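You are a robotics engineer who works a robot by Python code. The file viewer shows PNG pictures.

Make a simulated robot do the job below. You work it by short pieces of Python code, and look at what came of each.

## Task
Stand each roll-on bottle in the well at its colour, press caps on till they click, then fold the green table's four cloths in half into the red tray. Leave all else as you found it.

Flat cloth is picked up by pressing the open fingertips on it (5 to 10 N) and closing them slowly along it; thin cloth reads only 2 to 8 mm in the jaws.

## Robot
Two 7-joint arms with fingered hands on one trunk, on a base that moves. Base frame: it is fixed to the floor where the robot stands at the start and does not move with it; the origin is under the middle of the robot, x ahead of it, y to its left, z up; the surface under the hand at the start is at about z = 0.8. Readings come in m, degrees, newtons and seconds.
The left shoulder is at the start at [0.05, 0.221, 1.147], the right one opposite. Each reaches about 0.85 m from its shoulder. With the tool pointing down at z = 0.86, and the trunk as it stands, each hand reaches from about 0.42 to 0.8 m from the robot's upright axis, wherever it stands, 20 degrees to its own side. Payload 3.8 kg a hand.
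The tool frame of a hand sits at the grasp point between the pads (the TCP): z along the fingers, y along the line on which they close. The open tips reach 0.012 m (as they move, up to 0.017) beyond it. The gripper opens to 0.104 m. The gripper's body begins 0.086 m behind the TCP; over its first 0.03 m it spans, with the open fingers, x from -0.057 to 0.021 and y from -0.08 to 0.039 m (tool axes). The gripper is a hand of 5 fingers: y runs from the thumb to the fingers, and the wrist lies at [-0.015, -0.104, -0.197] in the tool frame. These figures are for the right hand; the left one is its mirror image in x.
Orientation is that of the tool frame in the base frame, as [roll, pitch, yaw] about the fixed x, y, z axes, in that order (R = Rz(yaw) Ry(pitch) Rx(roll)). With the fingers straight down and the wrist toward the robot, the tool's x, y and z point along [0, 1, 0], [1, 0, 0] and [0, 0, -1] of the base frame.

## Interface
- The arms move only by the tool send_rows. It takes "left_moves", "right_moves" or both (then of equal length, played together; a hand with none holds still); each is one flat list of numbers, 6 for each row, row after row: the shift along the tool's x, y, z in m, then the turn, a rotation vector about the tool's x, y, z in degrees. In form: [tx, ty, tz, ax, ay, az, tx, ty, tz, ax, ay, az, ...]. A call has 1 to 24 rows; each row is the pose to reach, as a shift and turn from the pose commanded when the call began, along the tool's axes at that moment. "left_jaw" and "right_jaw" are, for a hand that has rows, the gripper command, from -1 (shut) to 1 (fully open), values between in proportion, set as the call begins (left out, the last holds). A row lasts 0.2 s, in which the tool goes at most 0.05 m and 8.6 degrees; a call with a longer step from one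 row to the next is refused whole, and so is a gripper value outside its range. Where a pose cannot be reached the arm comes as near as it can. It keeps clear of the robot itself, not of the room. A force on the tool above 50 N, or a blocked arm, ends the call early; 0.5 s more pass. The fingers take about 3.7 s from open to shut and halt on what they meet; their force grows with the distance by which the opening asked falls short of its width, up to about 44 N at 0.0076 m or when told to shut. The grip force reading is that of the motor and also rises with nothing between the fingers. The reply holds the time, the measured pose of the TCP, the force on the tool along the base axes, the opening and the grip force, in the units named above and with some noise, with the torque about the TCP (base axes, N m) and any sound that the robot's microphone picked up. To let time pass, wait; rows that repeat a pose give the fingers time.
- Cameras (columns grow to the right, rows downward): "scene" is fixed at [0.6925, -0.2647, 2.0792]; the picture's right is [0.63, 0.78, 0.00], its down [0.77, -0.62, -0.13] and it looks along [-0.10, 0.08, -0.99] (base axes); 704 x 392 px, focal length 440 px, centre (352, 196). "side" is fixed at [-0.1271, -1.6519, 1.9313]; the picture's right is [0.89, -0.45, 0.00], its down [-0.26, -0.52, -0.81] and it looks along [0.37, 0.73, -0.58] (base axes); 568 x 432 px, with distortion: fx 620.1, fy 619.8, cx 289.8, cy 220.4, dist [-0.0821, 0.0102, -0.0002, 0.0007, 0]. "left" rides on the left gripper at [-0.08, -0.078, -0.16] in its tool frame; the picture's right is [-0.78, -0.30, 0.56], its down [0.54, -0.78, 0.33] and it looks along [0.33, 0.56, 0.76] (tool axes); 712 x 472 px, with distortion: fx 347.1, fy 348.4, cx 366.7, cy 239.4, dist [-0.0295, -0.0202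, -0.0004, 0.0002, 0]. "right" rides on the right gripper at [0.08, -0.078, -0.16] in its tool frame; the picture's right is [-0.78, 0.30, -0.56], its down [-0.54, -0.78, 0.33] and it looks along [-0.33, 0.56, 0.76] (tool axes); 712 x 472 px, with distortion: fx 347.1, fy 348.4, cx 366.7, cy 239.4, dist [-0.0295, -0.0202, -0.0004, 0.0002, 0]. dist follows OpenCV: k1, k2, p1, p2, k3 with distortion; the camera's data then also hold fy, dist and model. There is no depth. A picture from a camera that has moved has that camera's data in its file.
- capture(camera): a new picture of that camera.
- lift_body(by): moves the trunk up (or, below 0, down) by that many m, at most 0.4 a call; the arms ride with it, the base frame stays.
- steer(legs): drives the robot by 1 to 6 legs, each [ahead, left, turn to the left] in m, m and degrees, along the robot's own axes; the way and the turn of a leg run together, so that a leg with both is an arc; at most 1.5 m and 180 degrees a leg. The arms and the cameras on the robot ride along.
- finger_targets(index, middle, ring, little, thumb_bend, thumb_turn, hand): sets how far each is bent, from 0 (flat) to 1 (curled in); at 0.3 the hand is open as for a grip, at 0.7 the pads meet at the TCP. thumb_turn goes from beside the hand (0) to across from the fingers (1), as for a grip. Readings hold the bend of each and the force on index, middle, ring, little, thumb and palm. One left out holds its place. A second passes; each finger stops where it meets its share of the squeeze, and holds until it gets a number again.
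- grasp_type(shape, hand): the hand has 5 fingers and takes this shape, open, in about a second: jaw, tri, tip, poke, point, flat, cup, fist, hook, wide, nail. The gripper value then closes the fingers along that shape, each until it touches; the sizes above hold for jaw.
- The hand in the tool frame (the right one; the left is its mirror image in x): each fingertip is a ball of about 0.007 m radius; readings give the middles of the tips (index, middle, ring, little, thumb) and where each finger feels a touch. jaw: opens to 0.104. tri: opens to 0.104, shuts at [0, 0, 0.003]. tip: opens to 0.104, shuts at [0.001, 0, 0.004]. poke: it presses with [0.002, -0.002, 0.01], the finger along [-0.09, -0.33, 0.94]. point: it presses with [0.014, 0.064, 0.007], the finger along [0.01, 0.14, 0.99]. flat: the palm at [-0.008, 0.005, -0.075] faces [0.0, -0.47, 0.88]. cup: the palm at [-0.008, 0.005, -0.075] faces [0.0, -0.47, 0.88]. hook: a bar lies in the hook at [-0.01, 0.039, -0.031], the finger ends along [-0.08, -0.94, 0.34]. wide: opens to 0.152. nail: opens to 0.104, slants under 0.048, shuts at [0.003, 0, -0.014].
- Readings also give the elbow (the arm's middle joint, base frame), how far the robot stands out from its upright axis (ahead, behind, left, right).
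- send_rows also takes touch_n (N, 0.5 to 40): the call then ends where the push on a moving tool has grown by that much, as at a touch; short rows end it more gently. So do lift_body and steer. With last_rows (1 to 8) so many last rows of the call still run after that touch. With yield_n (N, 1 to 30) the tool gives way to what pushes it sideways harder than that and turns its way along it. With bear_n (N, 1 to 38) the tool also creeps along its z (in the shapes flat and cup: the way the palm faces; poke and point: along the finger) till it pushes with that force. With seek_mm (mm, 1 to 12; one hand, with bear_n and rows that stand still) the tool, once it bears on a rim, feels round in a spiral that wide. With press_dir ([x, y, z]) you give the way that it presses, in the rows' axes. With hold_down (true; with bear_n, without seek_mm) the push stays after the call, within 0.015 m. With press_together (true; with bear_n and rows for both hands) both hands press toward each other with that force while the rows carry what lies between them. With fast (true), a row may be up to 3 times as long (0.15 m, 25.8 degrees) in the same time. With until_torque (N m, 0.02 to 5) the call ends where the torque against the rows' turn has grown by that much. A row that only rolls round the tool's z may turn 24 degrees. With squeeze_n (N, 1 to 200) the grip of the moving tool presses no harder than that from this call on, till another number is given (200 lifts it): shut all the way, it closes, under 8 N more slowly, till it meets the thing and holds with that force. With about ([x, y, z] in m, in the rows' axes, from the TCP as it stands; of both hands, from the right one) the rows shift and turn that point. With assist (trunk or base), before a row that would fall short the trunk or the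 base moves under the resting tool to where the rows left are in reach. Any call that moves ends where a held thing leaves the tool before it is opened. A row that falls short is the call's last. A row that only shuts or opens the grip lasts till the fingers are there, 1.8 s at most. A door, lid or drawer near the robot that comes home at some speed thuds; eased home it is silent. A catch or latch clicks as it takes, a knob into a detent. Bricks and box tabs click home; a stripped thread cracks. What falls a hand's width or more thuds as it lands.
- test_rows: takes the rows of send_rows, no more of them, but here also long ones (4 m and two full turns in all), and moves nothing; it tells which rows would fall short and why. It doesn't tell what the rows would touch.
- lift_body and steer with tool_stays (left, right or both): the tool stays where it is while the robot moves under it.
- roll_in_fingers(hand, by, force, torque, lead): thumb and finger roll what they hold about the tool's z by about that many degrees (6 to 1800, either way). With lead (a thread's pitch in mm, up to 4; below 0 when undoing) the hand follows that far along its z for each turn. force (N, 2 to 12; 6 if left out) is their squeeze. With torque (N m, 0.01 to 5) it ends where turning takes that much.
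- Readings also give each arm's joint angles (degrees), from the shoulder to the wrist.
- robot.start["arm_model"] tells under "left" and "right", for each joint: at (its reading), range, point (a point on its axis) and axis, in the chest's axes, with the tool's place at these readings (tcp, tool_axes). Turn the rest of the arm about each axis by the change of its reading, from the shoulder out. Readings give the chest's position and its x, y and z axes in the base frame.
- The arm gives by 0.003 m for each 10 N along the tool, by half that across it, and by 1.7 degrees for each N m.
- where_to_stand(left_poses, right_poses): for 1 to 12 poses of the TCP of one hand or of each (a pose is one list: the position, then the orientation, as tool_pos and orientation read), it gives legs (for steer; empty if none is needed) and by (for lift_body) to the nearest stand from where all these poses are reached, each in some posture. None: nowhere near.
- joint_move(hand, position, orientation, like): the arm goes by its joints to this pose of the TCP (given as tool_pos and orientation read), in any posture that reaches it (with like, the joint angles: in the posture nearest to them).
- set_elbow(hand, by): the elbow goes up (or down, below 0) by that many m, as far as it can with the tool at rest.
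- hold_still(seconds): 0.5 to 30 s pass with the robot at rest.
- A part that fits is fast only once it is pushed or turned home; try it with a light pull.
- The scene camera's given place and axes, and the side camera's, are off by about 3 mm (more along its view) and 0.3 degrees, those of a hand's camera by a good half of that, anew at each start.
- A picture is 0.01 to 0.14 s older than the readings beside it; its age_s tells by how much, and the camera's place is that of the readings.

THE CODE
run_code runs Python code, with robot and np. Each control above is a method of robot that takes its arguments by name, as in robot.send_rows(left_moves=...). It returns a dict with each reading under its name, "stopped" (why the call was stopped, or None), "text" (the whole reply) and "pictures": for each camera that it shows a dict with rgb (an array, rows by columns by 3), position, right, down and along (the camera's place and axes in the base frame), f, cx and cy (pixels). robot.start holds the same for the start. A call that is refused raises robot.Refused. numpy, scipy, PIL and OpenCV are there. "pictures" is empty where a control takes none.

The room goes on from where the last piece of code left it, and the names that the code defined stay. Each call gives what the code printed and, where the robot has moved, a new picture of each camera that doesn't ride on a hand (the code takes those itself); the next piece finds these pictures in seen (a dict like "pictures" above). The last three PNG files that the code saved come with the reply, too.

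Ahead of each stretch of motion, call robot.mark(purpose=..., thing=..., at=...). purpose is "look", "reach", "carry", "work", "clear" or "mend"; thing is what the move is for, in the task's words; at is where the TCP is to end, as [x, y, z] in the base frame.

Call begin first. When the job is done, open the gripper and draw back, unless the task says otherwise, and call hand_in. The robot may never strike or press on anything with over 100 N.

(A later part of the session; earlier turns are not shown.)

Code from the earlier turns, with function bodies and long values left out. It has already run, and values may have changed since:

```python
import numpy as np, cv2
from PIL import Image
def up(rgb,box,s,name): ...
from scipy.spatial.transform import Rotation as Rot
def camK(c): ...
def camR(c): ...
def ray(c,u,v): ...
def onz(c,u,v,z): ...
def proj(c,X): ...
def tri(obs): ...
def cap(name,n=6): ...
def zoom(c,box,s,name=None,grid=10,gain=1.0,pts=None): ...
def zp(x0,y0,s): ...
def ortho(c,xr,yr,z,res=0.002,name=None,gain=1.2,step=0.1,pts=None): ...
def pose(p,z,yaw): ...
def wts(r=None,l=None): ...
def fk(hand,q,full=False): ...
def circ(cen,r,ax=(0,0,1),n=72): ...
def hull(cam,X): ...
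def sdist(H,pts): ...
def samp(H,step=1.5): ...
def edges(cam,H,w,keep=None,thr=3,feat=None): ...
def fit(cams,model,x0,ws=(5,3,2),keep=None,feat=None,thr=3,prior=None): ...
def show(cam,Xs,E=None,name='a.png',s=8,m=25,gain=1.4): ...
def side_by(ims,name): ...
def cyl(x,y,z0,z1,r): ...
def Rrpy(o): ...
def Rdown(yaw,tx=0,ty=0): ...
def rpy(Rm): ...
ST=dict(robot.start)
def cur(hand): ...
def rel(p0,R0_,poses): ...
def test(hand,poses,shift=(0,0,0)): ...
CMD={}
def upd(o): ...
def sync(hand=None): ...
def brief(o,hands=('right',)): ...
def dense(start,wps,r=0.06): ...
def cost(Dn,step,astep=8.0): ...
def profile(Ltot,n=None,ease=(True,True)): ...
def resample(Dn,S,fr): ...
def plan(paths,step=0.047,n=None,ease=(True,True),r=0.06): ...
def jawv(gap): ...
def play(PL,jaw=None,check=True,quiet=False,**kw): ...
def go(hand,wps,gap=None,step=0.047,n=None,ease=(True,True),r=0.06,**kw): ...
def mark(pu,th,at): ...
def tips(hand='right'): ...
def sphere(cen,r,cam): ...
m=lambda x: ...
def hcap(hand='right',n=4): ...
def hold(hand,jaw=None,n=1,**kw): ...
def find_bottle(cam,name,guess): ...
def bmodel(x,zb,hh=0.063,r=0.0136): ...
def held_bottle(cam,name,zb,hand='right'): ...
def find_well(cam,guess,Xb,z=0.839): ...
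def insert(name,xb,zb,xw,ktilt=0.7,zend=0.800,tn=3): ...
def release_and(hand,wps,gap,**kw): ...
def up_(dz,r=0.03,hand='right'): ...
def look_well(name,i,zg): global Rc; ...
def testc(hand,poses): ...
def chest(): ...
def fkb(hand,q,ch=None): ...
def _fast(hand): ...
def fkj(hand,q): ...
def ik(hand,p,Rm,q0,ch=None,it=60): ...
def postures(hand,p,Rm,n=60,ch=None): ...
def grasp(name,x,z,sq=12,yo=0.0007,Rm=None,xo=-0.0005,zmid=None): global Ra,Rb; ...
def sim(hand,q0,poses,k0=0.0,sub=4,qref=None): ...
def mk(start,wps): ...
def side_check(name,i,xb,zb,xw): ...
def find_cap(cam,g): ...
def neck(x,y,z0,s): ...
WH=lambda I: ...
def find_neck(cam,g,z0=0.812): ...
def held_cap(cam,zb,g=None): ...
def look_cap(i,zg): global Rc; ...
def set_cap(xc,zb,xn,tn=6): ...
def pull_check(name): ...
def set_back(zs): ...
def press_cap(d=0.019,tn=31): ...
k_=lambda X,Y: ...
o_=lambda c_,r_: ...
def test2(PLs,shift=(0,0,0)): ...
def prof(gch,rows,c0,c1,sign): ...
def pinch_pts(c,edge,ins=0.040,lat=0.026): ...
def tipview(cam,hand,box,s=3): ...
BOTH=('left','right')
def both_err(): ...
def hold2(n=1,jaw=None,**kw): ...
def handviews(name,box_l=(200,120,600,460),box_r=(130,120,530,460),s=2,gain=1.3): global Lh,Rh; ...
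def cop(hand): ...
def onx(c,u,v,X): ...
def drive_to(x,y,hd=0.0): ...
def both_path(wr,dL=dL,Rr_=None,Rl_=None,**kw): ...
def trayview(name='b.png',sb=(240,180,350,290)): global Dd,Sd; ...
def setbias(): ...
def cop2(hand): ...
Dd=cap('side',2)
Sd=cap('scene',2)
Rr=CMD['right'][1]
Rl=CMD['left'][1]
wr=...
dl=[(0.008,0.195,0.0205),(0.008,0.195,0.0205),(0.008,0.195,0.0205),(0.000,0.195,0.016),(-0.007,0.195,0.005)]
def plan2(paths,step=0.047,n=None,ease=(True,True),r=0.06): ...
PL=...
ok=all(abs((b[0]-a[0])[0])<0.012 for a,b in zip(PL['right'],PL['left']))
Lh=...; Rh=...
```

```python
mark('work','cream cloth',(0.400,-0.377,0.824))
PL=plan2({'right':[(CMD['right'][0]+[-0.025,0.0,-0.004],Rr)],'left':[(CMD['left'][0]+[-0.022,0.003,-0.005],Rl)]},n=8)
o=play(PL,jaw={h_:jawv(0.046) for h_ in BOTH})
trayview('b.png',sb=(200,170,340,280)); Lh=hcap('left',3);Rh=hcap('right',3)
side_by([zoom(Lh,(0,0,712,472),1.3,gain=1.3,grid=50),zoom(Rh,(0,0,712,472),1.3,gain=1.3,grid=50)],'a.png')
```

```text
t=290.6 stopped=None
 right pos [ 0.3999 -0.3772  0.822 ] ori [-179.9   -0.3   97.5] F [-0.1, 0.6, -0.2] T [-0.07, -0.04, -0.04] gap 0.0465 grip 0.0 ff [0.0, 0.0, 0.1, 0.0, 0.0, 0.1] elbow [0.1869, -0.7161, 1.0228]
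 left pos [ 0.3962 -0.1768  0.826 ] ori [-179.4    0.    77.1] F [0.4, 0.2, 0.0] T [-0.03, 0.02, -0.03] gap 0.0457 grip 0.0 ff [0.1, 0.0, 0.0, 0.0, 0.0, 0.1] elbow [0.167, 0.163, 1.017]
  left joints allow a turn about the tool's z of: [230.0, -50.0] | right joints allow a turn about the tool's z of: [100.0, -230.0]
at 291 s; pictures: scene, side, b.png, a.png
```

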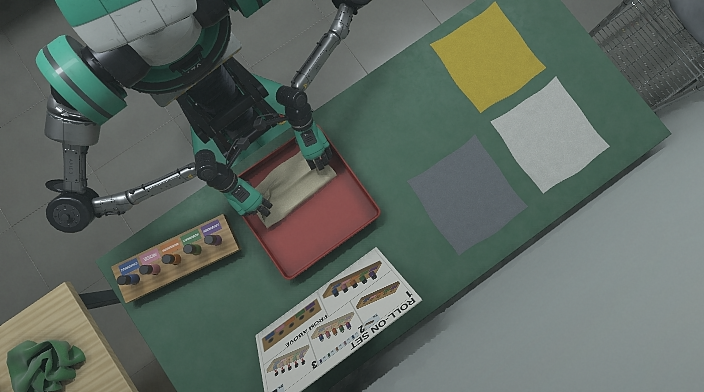

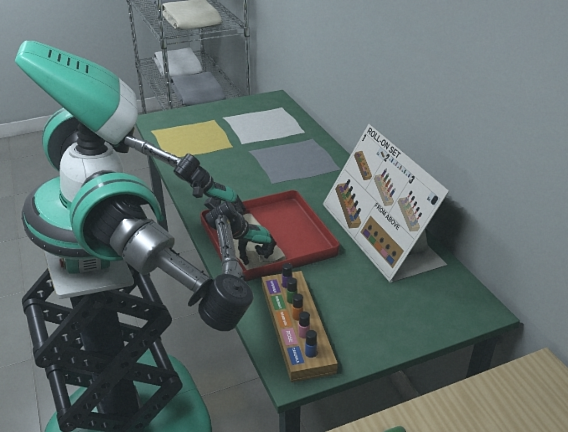

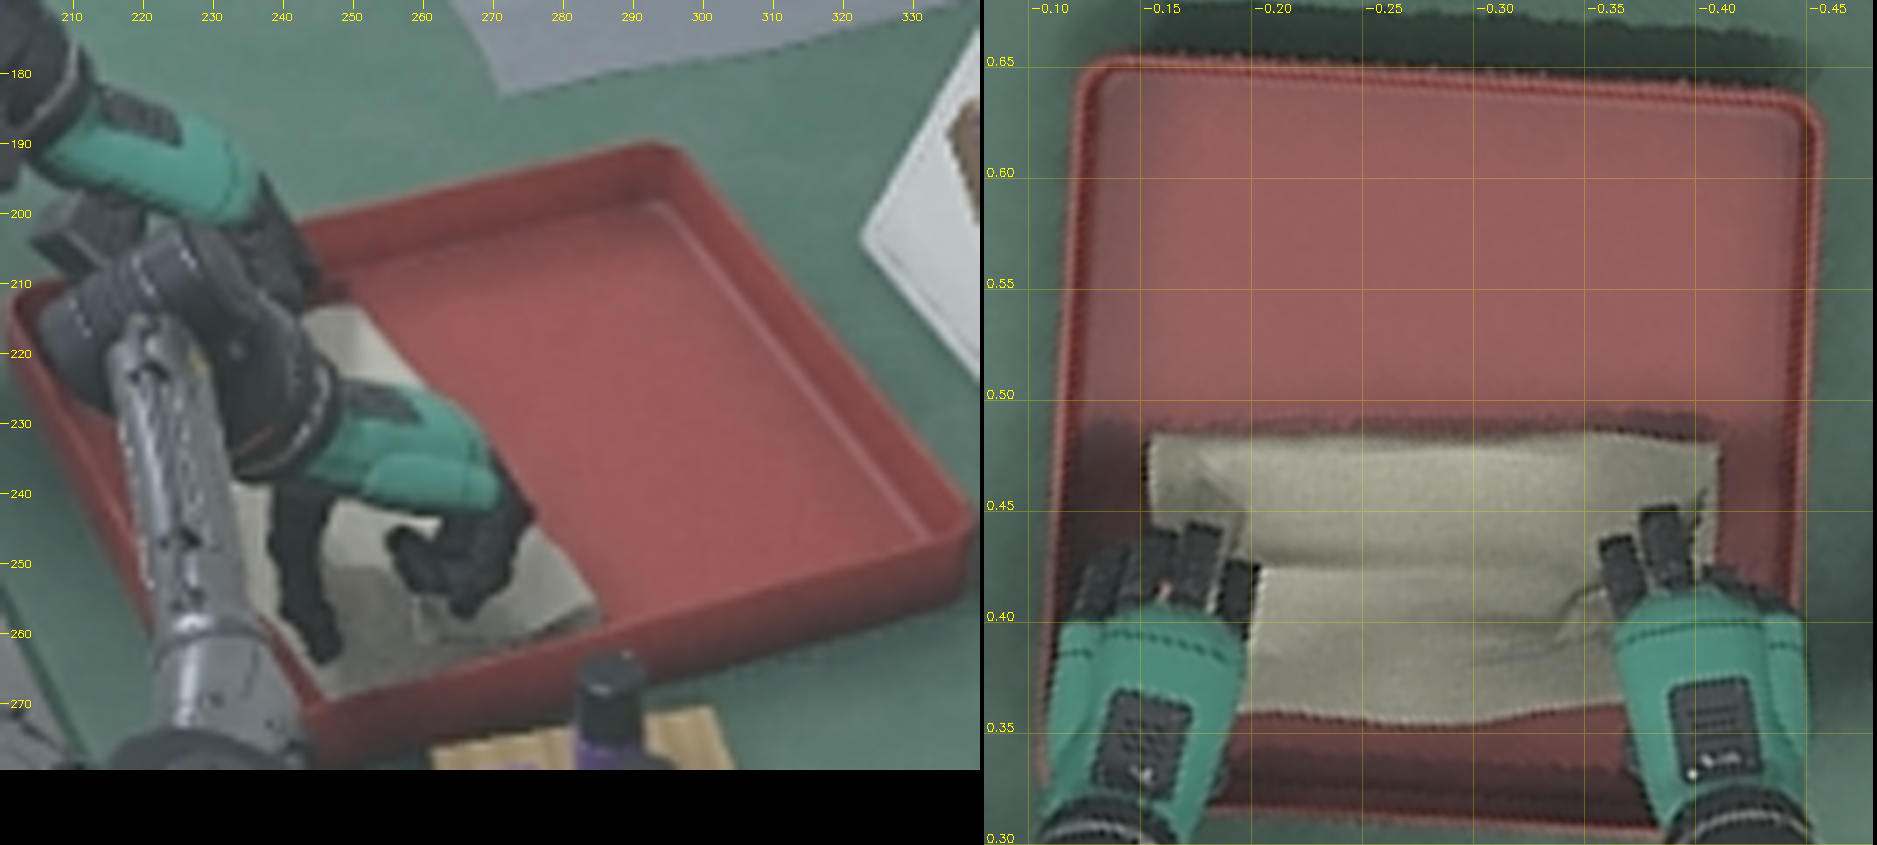

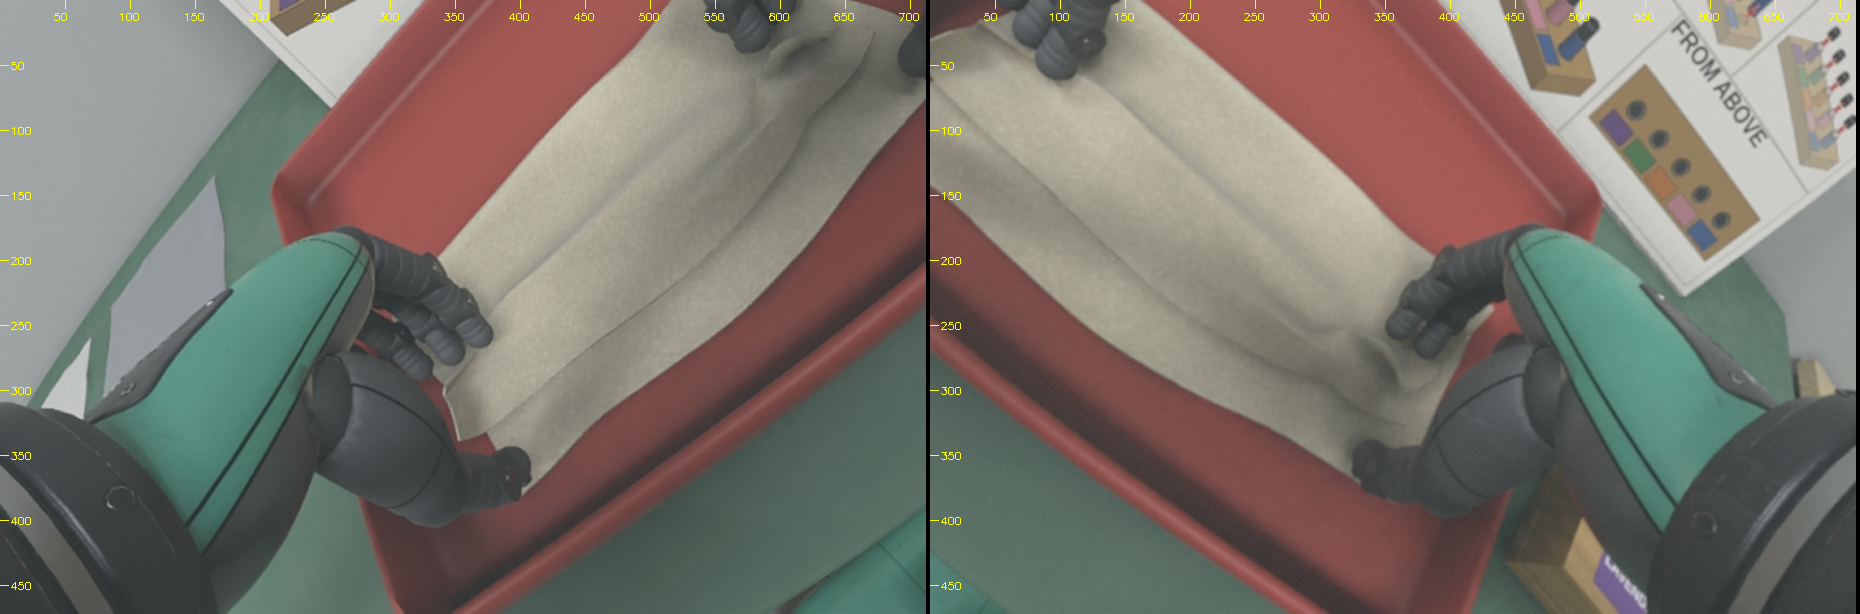

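```python
ptsT=np.vstack([tips('left')[[0,1,2,4]],tips('right')[[0,1,4]]])
a=ortho(Lh,(0.33,0.51),(-0.44,-0.11),0.809,0.00025,None,step=0.02,pts=ptsT,gain=1.1);b=ortho(Rh,(0.33,0.51),(-0.44,-0.11),0.809,0.00025,None,step=0.02,pts=ptsT,gain=1.1)
Image.fromarray(np.vstack([a,b])).save('a.png')
```

```text
at 291 s; pictures: a.png
```

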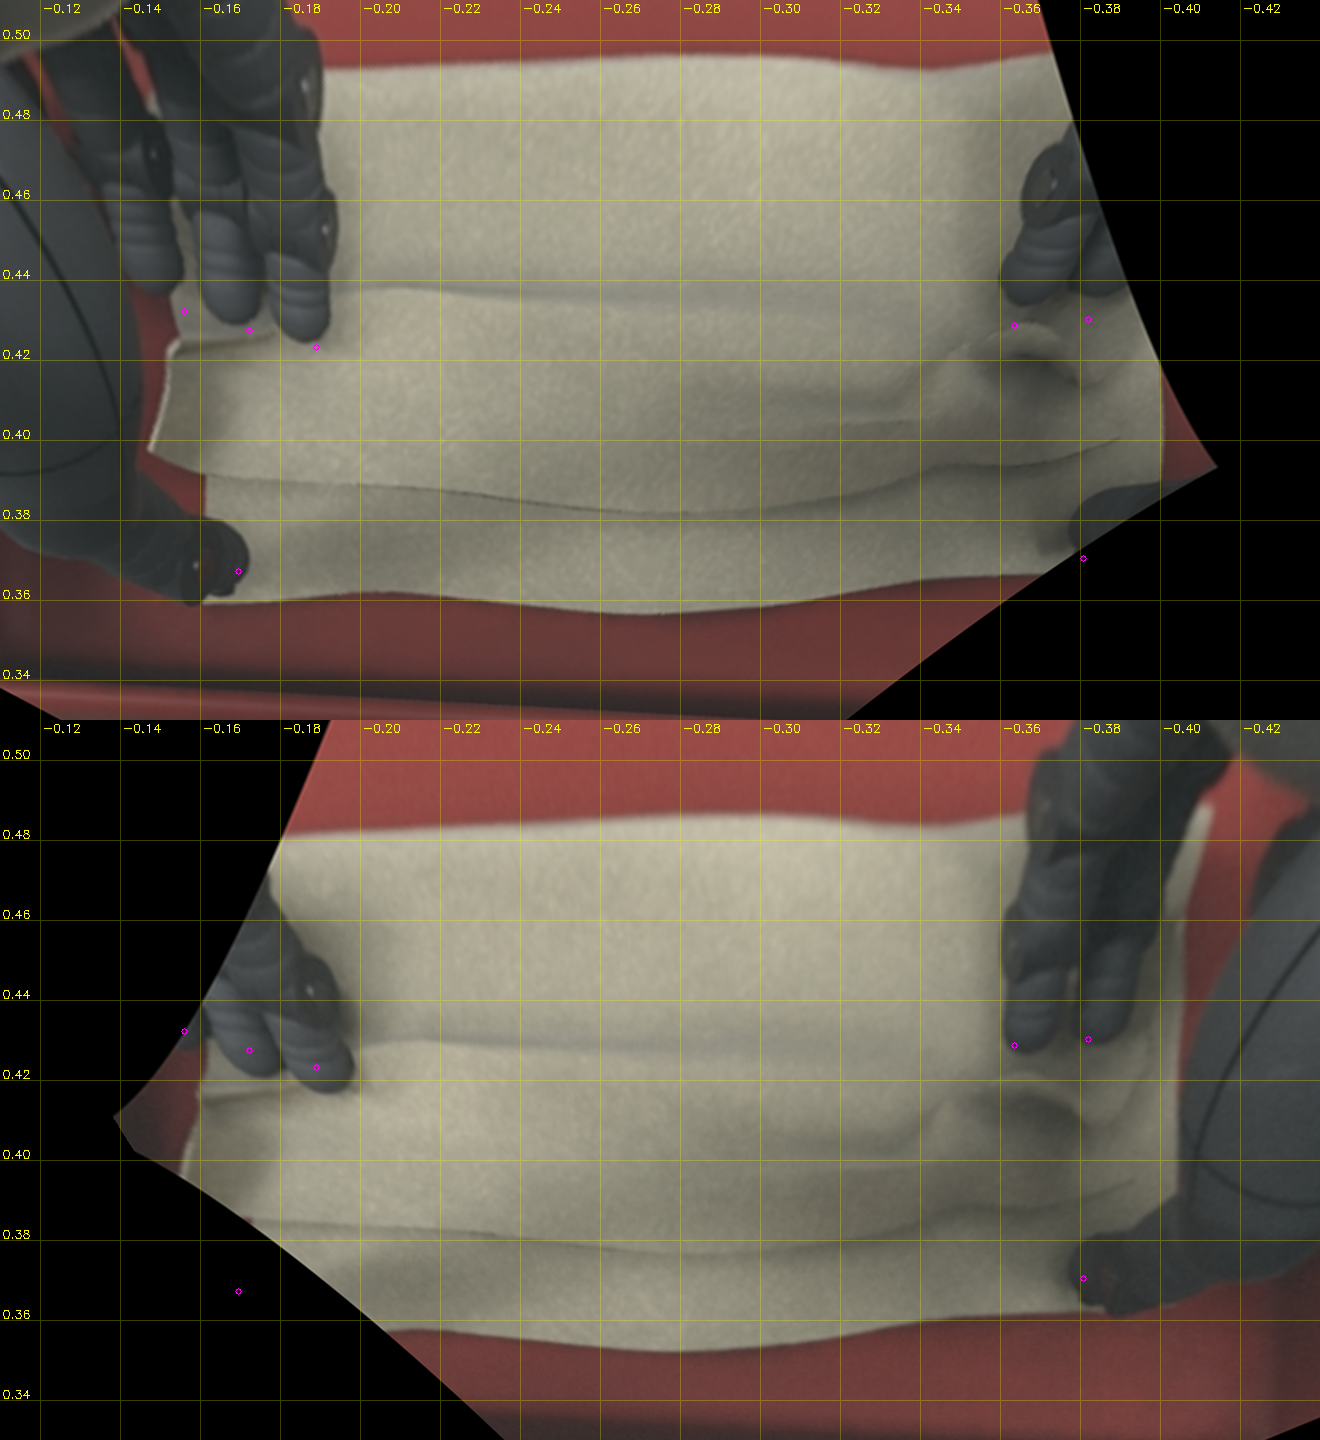

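```python
mark('work','cream cloth',(0.424,-0.376,0.816))
pr0,pl0=CMD['right'][0].copy(),CMD['left'][0].copy()
PL=plan2({'right':[(pr0+[0.002,0,0.020],Rr,0.012),(pr0+[0.025,0.001,0.020],Rr,0.012),(pr0+[0.025,0.001,0.0],Rr)],
          'left':[(pl0+[0.002,0,0.020],Rl,0.012),(pl0+[0.028,0.001,0.020],Rl,0.012),(pl0+[0.028,0.001,0.0],Rl)]},step=0.012)
o=play(PL,jaw={h_:jawv(0.036) for h_ in BOTH}); setbias()
o=hold2(3,bear_n=4)
for h_ in BOTH: print(h_,cop2(h_),np.round(tips(h_)[[0,1,4]],4))
handviews('a.png')
```

```text
t=292.5 stopped=None
 right pos [ 0.4251 -0.376   0.8213] ori [-179.9   -0.3   97.5] F [0.1, 0.5, -0.3] T [-0.05, -0.02, -0.03] gap 0.0350 grip 0.1 ff [0.1, 0.1, 0.1, 0.0, 0.0, 0.0] elbow [0.1952, -0.7089, 1.0211]
 left pos [ 0.4243 -0.1755  0.8256] ori [-179.3    0.1   77.1] F [0.4, 0.5, -0.1] T [-0.08, 0.05, -0.04] gap 0.0365 grip 0.0 ff [0.0, 0.1, 0.1, 0.1, 0.1, 0.0] elbow [0.1771, 0.1548, 1.0141]
  left joints allow a turn about the tool's z of: [220.0, -110.0] | right joints allow a turn about the tool's z of: [100.0, -230.0]
t=293.4 stopped=None
 left pos [ 0.4246 -0.1754  0.8214] ori [-179.3    0.1   77. ] F [0.4, 0.4, 0.3] T [-0.05, 0.08, -0.05] gap 0.0365 grip 0.0 ff [0.1, 0.1, 0.1, 0.1, 0.0, 0.1] elbow [0.1761, 0.154, 1.0132]
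 right pos [ 0.4248 -0.3757  0.8161] ori [-179.9   -0.2   97.5] F [0.0, 0.4, -0.1] T [-0.06, -0.01, -0.03] gap 0.0350 grip 0.2 ff [0.0, 0.0, 0.0, 0.0, 0.0, 0.0] elbow [0.1939, -0.708, 1.0191]
  left joints allow a turn about the tool's z of: [220.0, -110.0] | right joints allow a turn about the tool's z of: [100.0, -230.0]
left (array([ 0.0586, -0.0905]), array([ 0. , -0.1,  0.4])) [[ 0.448  -0.1876  0.8168]
 [ 0.4518 -0.1701  0.8166]
 [ 0.3992 -0.1695  0.8183]]
right (array([-0.0387, -0.0505]), array([-0.1, -0.1,  0.2])) [[ 0.447  -0.3637  0.8134]
 [ 0.4511 -0.3819  0.8125]
 [ 0.3986 -0.3796  0.8129]]
at 293 s; pictures: scene, side, a.png
```

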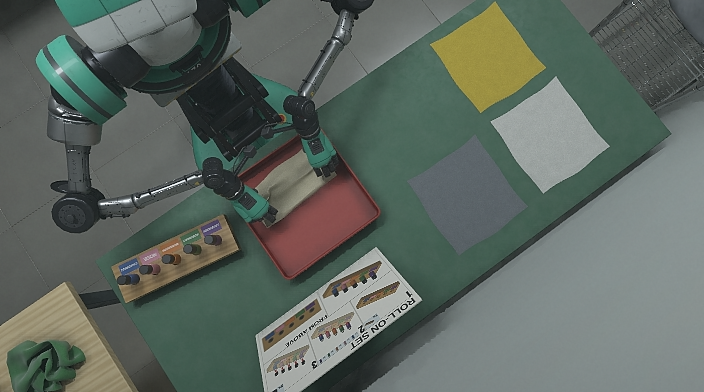

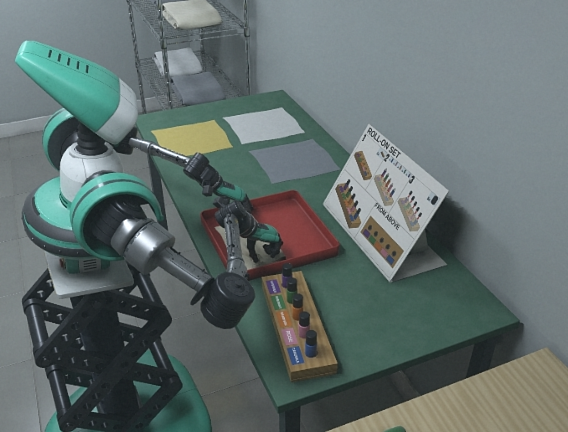

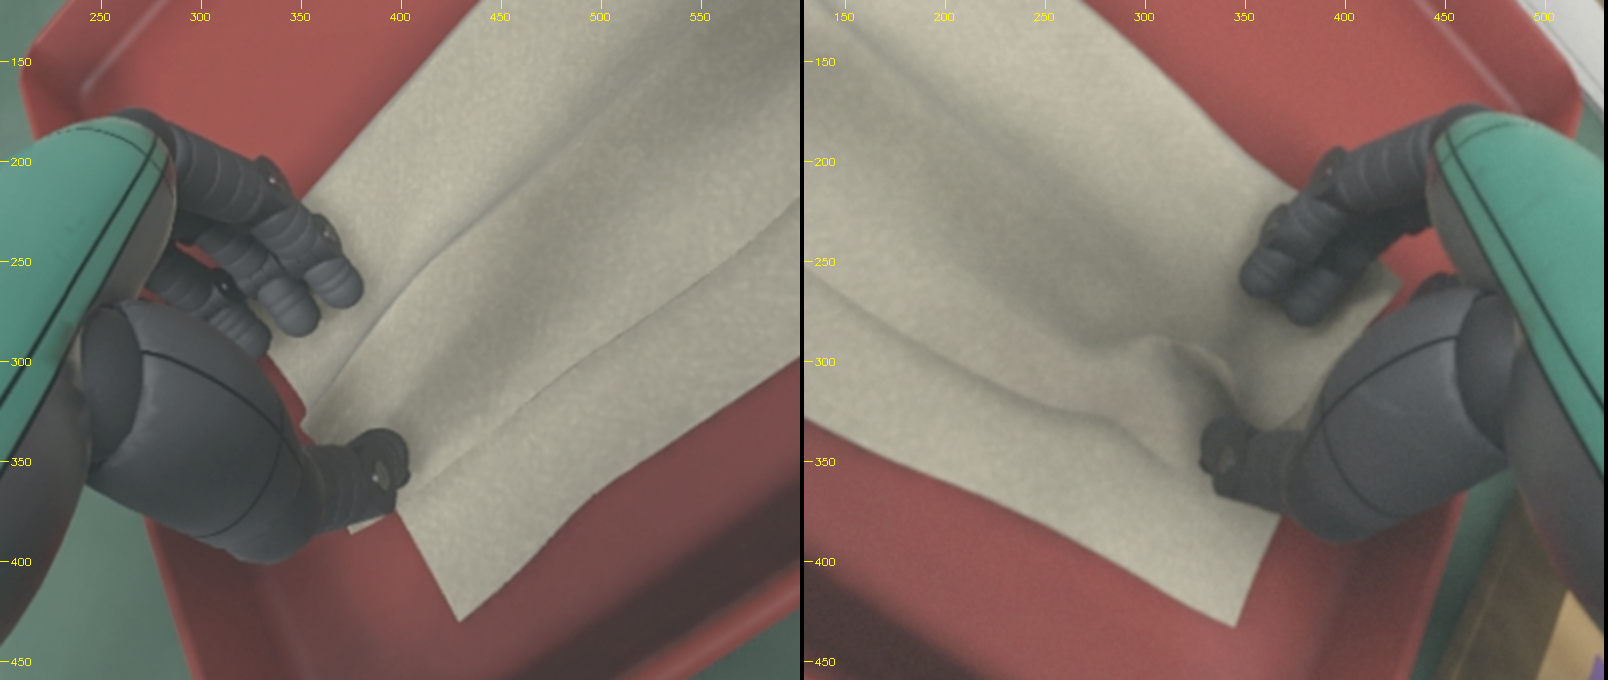

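```python
o=hold2(4,bear_n=5)
cs={h_:cop2(h_) for h_ in BOTH}; print(cs)
if all(c[1][2]>2.5 and abs(c[0][1])<0.021 for c in cs.values()):
    mark('work','cream cloth',(0.409,-0.376,0.814))
    PL={h_:[(CMD[h_][0]+np.array([-0.0155,0,0])*f,CMD[h_][1]) for f in (0.2,0.4,0.6,0.8,1,1)] for h_ in BOTH}
    o=play(PL,jaw={h_:jawv(0.066) for h_ in BOTH},check=False,bear_n=4)
handviews('a.png')
```

```text
t=294.7 stopped=None
 left pos [ 0.4243 -0.1758  0.8181] ori [-179.5    0.    77. ] F [0.2, 1.0, 5.7] T [-0.02, 0.01, -0.05] gap 0.0372 grip 0.0 ff [0.1, 0.0, 0.0, 0.1, 0.0, 0.0] elbow [0.1759, 0.1541, 1.0111]
 right pos [ 0.4249 -0.3754  0.8146] ori [-179.9   -0.3   97.5] F [0.1, -0.3, 4.8] T [-0.08, 0.12, -0.02] gap 0.0367 grip 0.0 ff [0.0, 0.0, 0.1, 0.1, 0.0, 0.0] elbow [0.194, -0.7071, 1.0181]
  left joints allow a turn about the tool's z of: [220.0, -110.0] | right joints allow a turn about the tool's z of: [100.0, -230.0]
{'left': (array([0.0109, 0.0049]), array([-0.2,  0.5,  5.8])), 'right': (array([-0.0007, -0.0278]), array([ 0. , -0.8,  5.1]))}
at 295 s; pictures: scene, side, a.png
```

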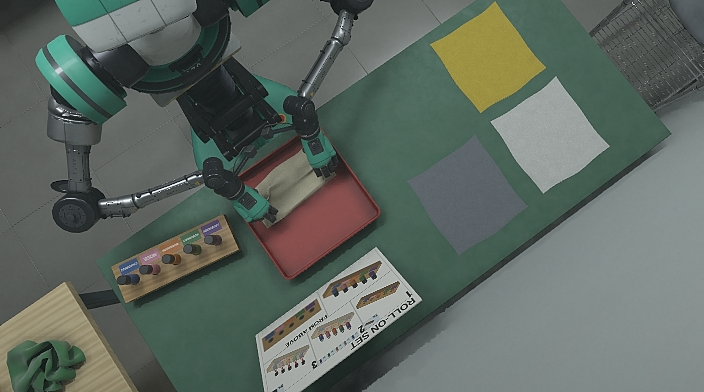

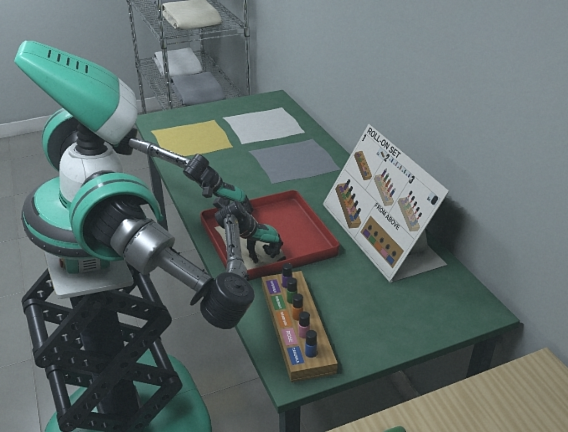

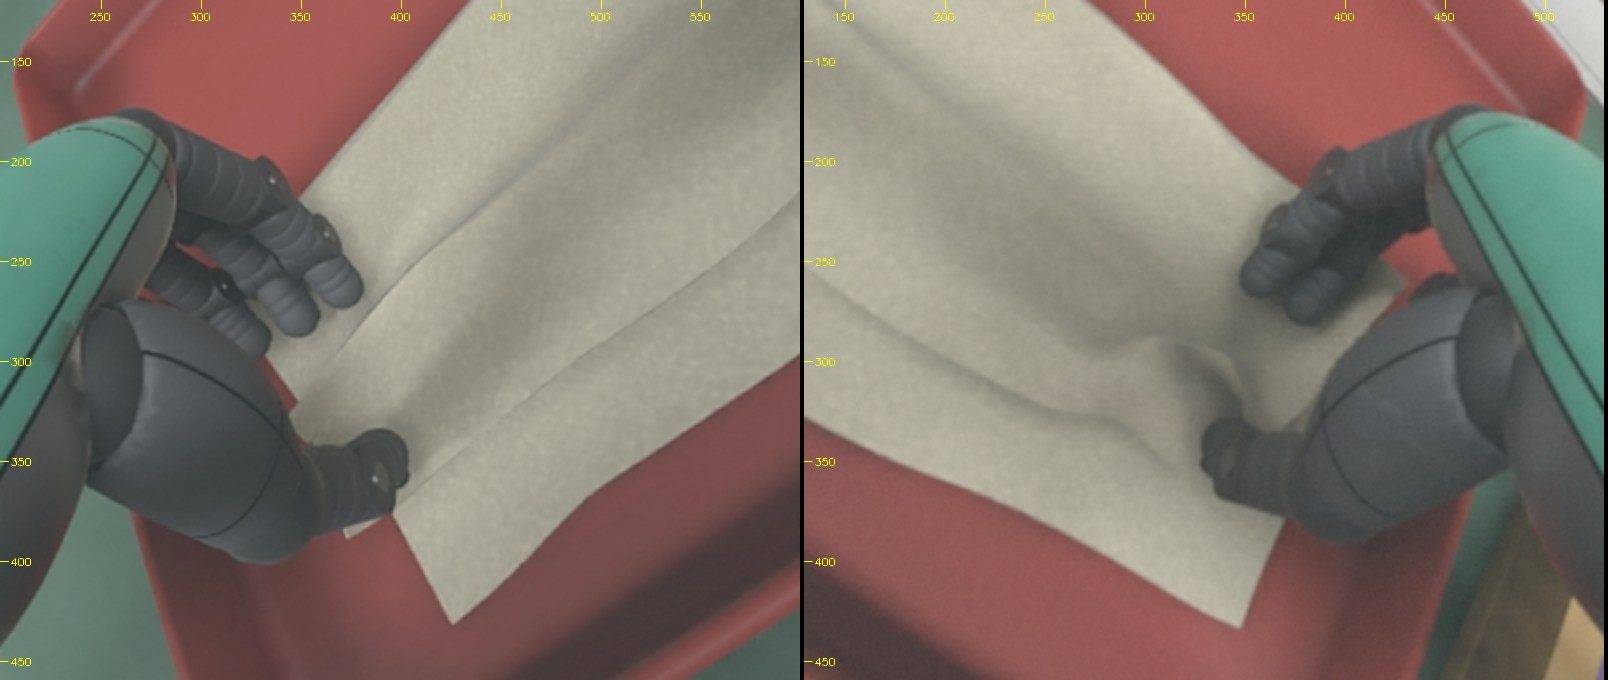

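```python
def tilt(hand,deg): return (CMD[hand][0],CMD[hand][1]@Rot.from_euler('x',deg,degrees=True).as_matrix())
o=play({'right':[tilt('right',1.1)]*2,'left':[CMD['left']]*2},check=False,bear_n=5)
cs={h_:cop2(h_) for h_ in BOTH}; print(cs)
if all(c[1][2]>2.5 and abs(c[0][1])<0.021 for c in cs.values()):
    mark('work','cream cloth',(0.409,-0.376,0.814))
    PL={h_:[(CMD[h_][0]+np.array([-0.0155,0,0])*f,CMD[h_][1]) for f in (0.2,0.4,0.6,0.8,1,1)] for h_ in BOTH}
    o=play(PL,jaw={h_:jawv(0.066) for h_ in BOTH},check=False,bear_n=4)
handviews('a.png'); trayview('b.png',sb=(200,170,340,280))
```

```text
t=295.6 stopped=None
 right pos [ 0.4251 -0.3756  0.8146] ori [-179.    -0.3   97.5] F [0.2, -0.5, 4.0] T [-0.07, -0.07, -0.02] gap 0.0365 grip 0.1 ff [0.1, 0.0, 0.1, 0.0, 0.0, 0.1] elbow [0.196, -0.706, 1.0181]
 left pos [ 0.4242 -0.1764  0.8186] ori [-179.6    0.    76.9] F [0.7, 0.1, 6.0] T [-0.01, 0.02, -0.07] gap 0.0345 grip 0.1 ff [0.0, 0.0, 0.0, 0.0, 0.0, 0.0] elbow [0.175, 0.154, 1.0109]
  left joints allow a turn about the tool's z of: [220.0, -110.0] | right joints allow a turn about the tool's z of: [100.0, -230.0]
{'left': (array([0.0128, 0.0016]), array([ 0.3, -0.4,  6.1])), 'right': (array([-0.0038,  0.011 ]), array([ 0.1, -1. ,  4.3]))}
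t=297.3 stopped=None
 left pos [ 0.4097 -0.176   0.8182] ori [-180.    0.   77.] F [1.3, 0.0, 4.2] T [-0.03, -0.14, -0.04] gap 0.0660 grip 10.3 ff [0.0, 0.1, 0.0, 0.0, 0.0, 0.1] elbow [0.1679, 0.1591, 1.0121]
 right pos [ 0.41   -0.3755  0.814 ] ori [-179.2   -0.4   97.6] F [1.0, 0.5, 3.8] T [-0.04, -0.16, -0.02] gap 0.0480 grip 3.5 ff [0.0, 0.0, 0.1, 0.0, 0.0, 0.1] elbow [0.189, -0.711, 1.0171]
  left joints allow a turn about the tool's z of: [220.0, -110.0] | right joints allow a turn about the tool's z of: [100.0, -230.0]
at 298 s; pictures: scene, side, a.png, b.png
```

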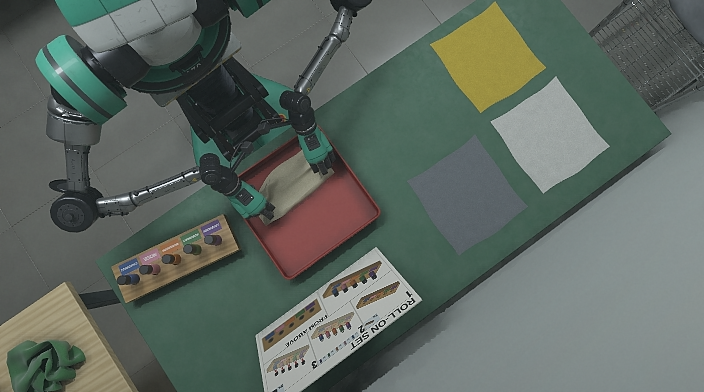

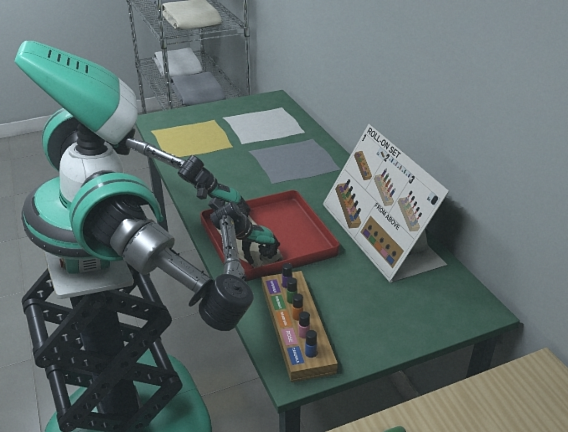

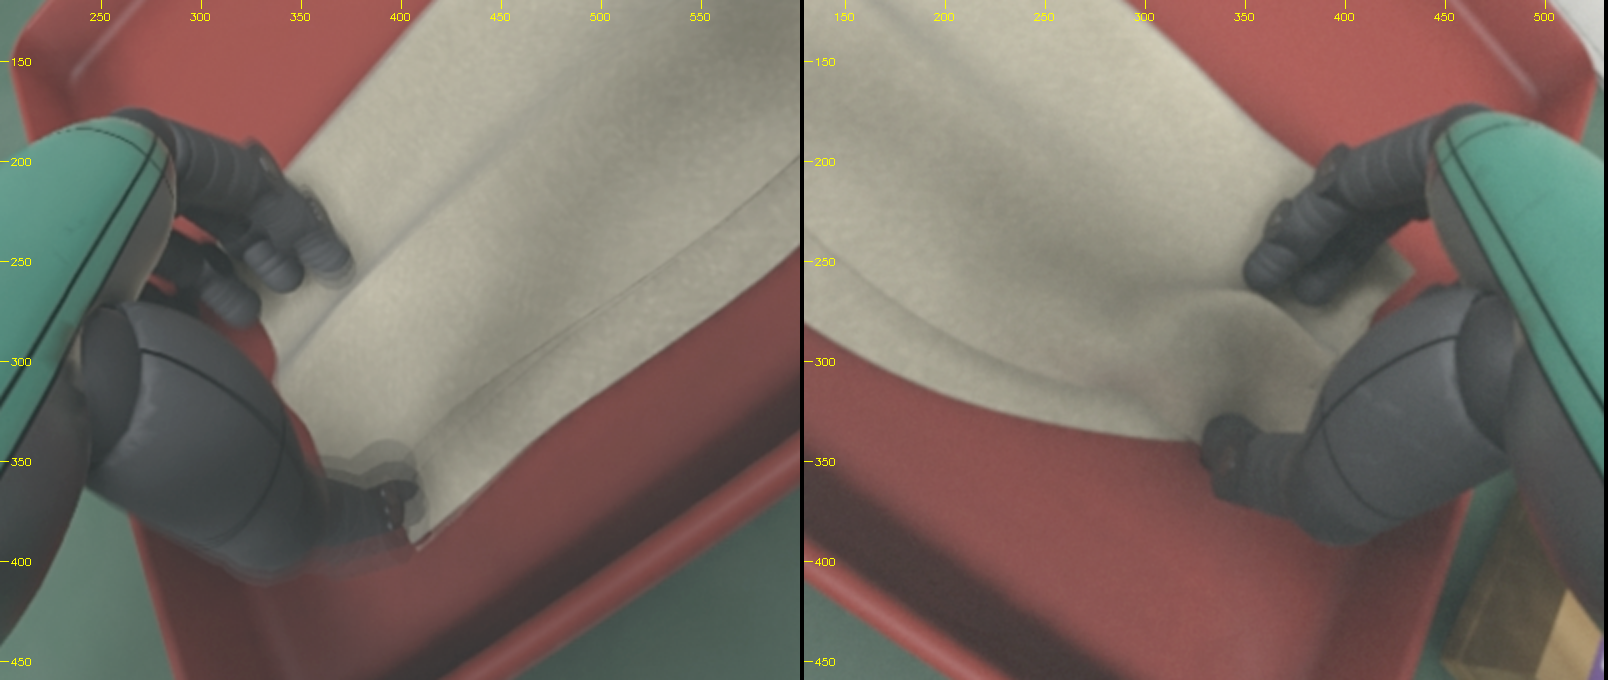

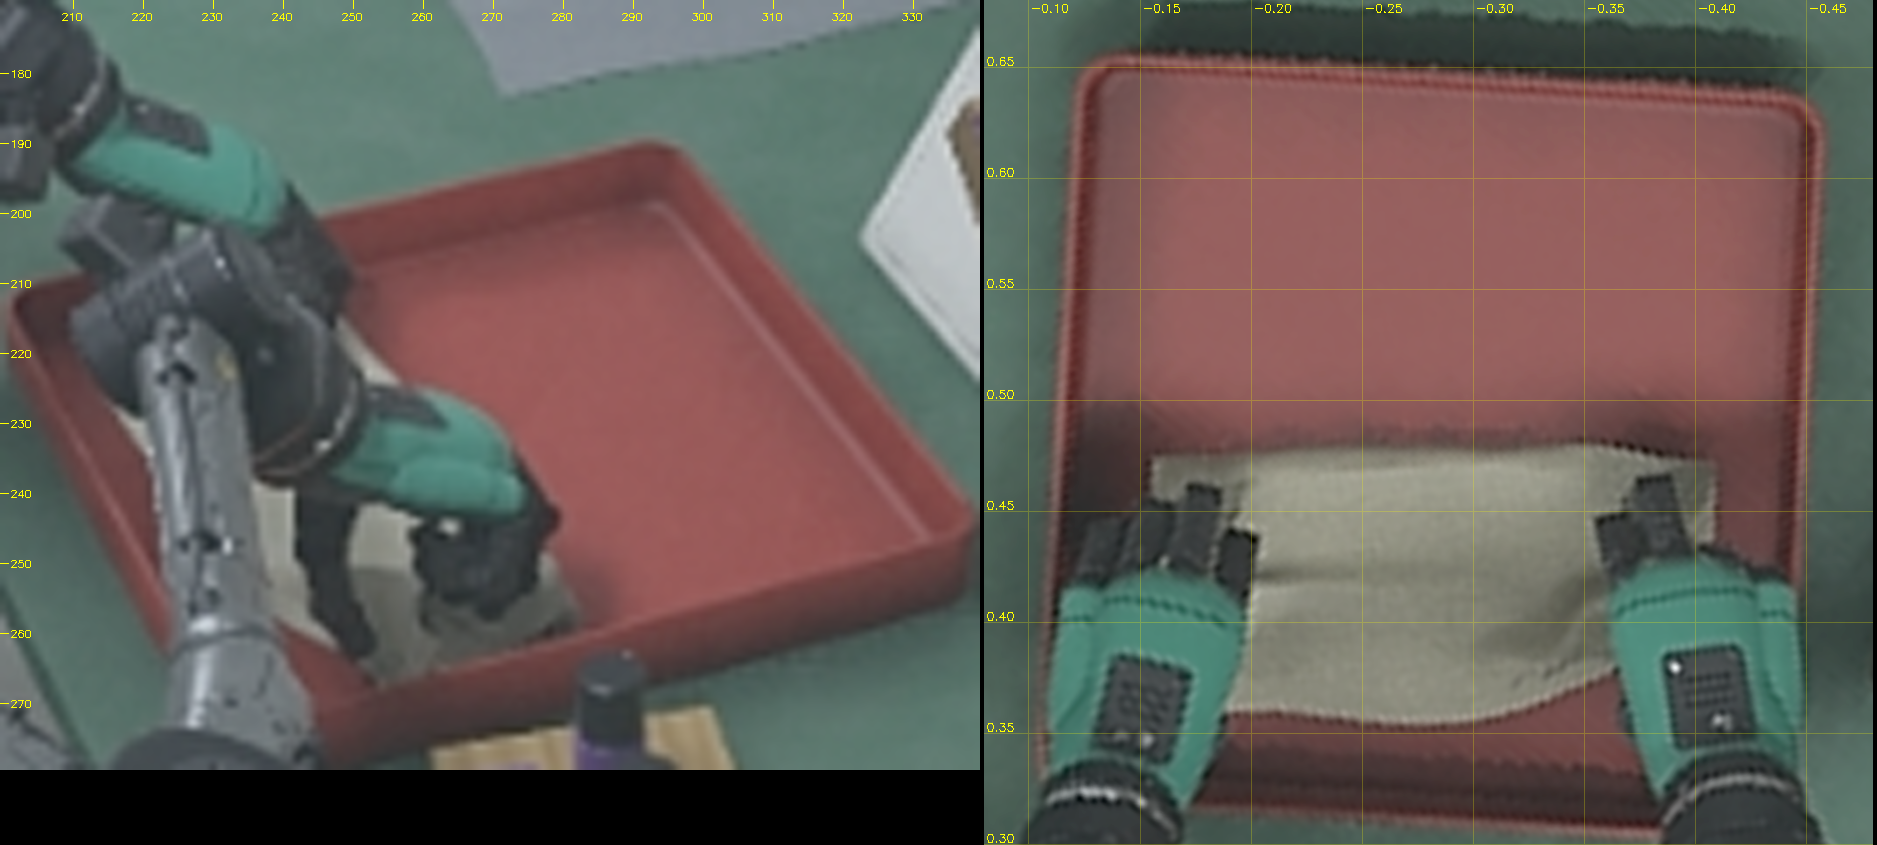

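```python
print(ST['text'])
Lh=hcap('left',2);Rh=hcap('right',2)
a=ortho(Lh,(0.33,0.51),(-0.44,-0.11),0.809,0.00025,None,step=0.02,gain=1.1);b=ortho(Rh,(0.33,0.51),(-0.44,-0.11),0.809,0.00025,None,step=0.02,gain=1.1)
Image.fromarray(np.vstack([a,b])).save('a.png')
print(robot.capture(camera='left')['text'])
```

```text
time: 297.3
left_tool_pos: [0.4097, -0.176, 0.8182]
left_orientation: [-180.0, 0.0, 77.0]
left_force: [1.3, 0.0, 4.2]
left_torque: [-0.03, -0.14, -0.04]
left_finger_gap: 0.066
left_gripper_force: 10.3
left_shape: jaw
left_bend: [0.45, 0.43, 0.46, 0.46, 0.45, 0.99]
left_finger forces: [0.0, 0.1, 0.0, 0.0, 0.0, 0.1]
left_fingertips: [[-0.0066, 0.0393, 0.0038], [0.0109, 0.0417, 0.004], [0.0279, 0.0385, 0.0002], [0.0419, 0.041, -0.0119], [-0.0007, -0.0398, 0.0031]]
left_joint angles: [50.9, 53.3, -67.1, 128.8, 27.8, -73.0, 59.5]
left_elbow: [0.1679, 0.1591, 1.0121]
right_tool_pos: [0.41, -0.3755, 0.814]
right_orientation: [-179.2, -0.4, 97.6]
right_force: [1.0, 0.5, 3.8]
right_torque: [-0.04, -0.16, -0.02]
right_finger_gap: 0.048
right_gripper_force: 3.5
right_shape: tri
right_bend: [0.53, 0.49, 0.98, 0.99, 0.55, 1.0]
right_finger forces: [0.0, 0.0, 0.1, 0.0, 0.0, 0.1]
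right_fingertips: [[0.0086, 0.0292, 0.0027], [-0.0088, 0.0351, 0.0029], [-0.0254, -0.0065, -0.0597], [-0.0358, -0.0084, -0.0652], [0.0009, -0.0224, 0.0006]]
right_joint angles: [56.4, 51.1, -73.5, 127.8, 26.5, -76.9, 68.7]
right_elbow: [0.189, -0.711, 1.0171]
left joints allow a turn about the tool's z of: [220.0, -110.0]
right joints allow a turn about the tool's z of: [100.0, -230.0]
trunk travel left (down, up): [-0.226, 0.23]
robot x, y, heading: [-0.0212, -0.2865, 0.0]
stands out: [0.5, 0.37, 0.51, 0.5]
chest position: [-0.0113, -0.2812, 1.153]
chest axes: [[0.9902, 0.0046, -0.1399], [-0.0047, 1.0, 0.0001], [0.1399, 0.0006, 0.9902]]
taken
at 298 s; pictures: a.png
```

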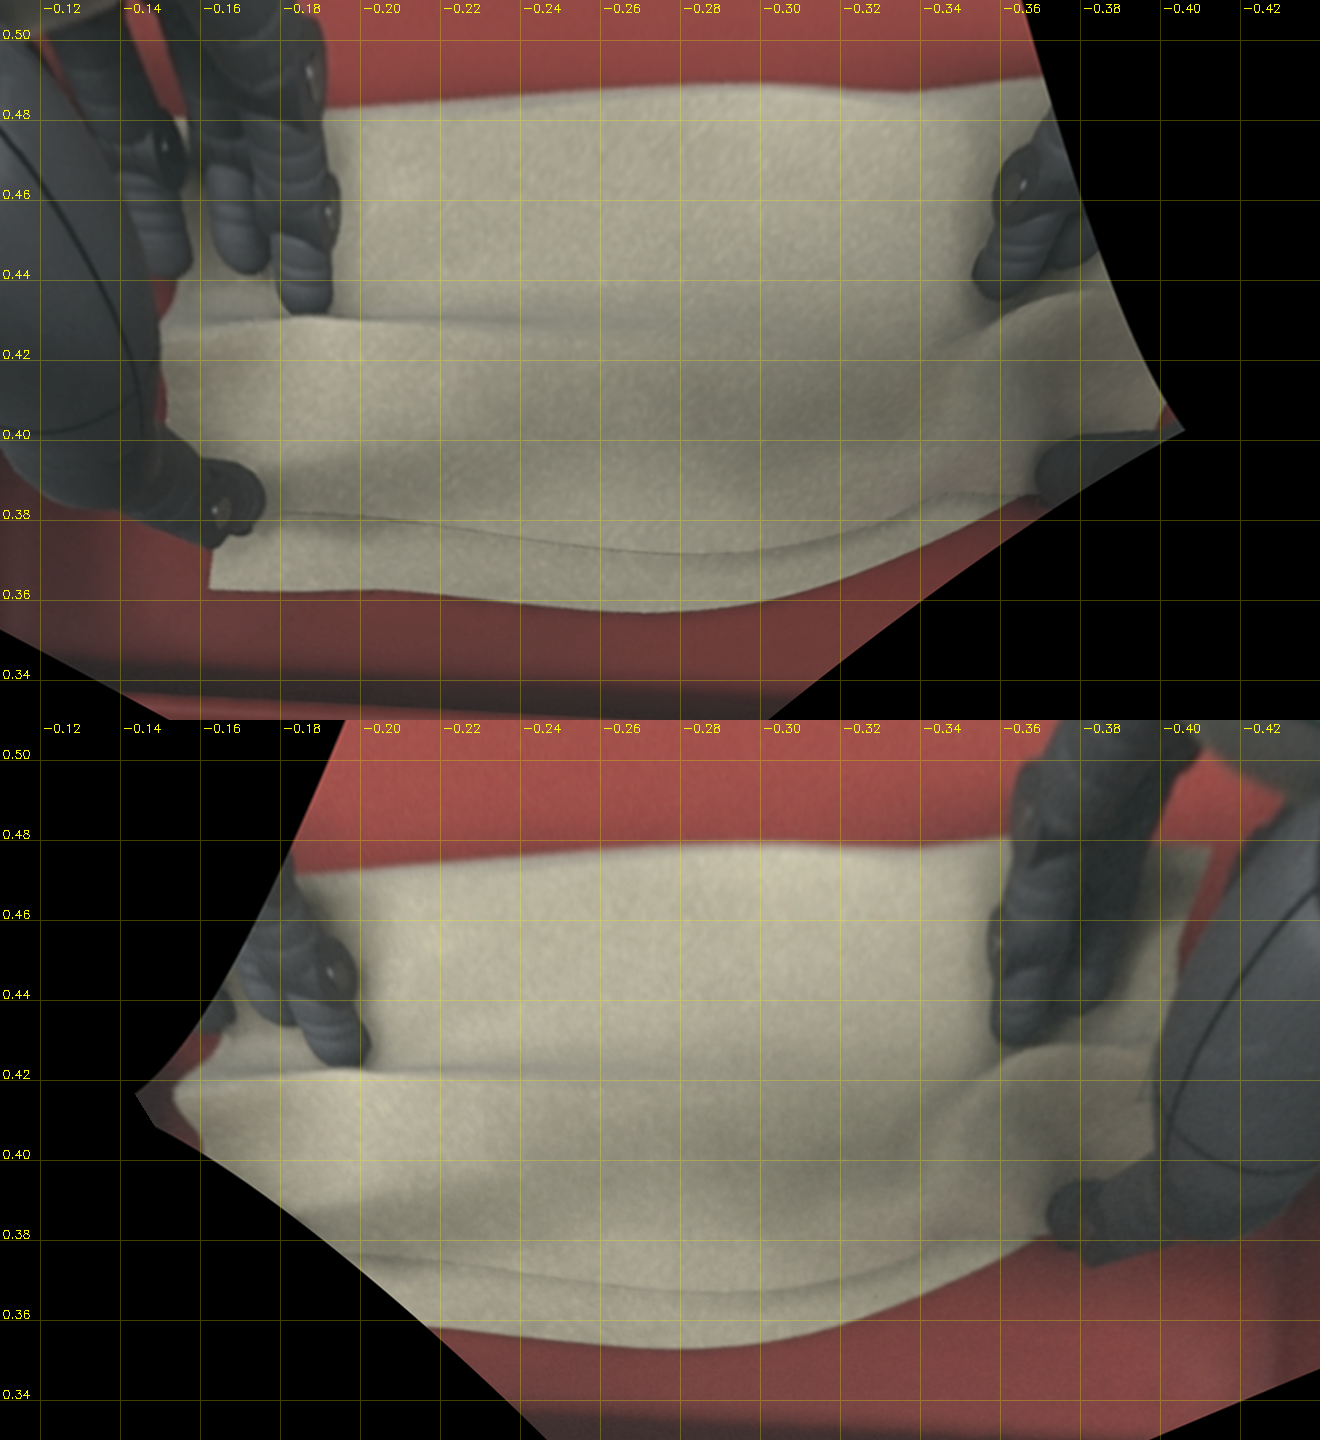

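```python
mark('clear','cream cloth',(0.42,-0.376,0.90))
Rr=Rdown(97.5,0.5,0);Rl=Rdown(77,0.3,0)
PL=plan2({'right':[(CMD['right'][0]+[0,0,0.04],CMD['right'][1],0.02),(np.array([0.425,-0.376,0.90]),Rr)],'left':[(CMD['left'][0]+[0,0,0.04],CMD['left'][1],0.02),(np.array([0.425,-0.176,0.904]),Rl)]},step=0.03)
o=play(PL)
Lh=hcap('left',2);Rh=hcap('right',2)
a=ortho(Lh,(0.33,0.51),(-0.44,-0.11),0.809,0.00025,None,step=0.02,gain=1.1);b=ortho(Rh,(0.33,0.51),(-0.44,-0.11),0.809,0.00025,None,step=0.02,gain=1.1)
Image.fromarray(np.vstack([a,b])).save('a.png'); trayview('b.png',sb=(200,170,340,280))
```

```text
t=299.8 stopped=None
 right pos [ 0.4247 -0.3762  0.8983] ori [-179.3    0.    97.5] F [0.0, 0.3, -0.2] T [-0.05, -0.02, -0.03] gap 0.0625 grip 0.2 ff [0.0, 0.0, 0.1, 0.0, 0.0, 0.0] elbow [0.21, -0.708, 1.041]
 left pos [ 0.4247 -0.1761  0.9017] ori [-179.3    0.1   77. ] F [0.1, 0.2, -0.1] T [-0.03, 0.01, -0.02] gap 0.0650 grip 0.1 ff [0.1, 0.1, 0.1, 0.1, 0.0, 0.1] elbow [0.1931, 0.154, 1.033]
  left joints allow a turn about the tool's z of: [220.0, -110.0] | right joints allow a turn about the tool's z of: [100.0, -230.0]
at 300 s; pictures: scene, side, a.png, b.png
```

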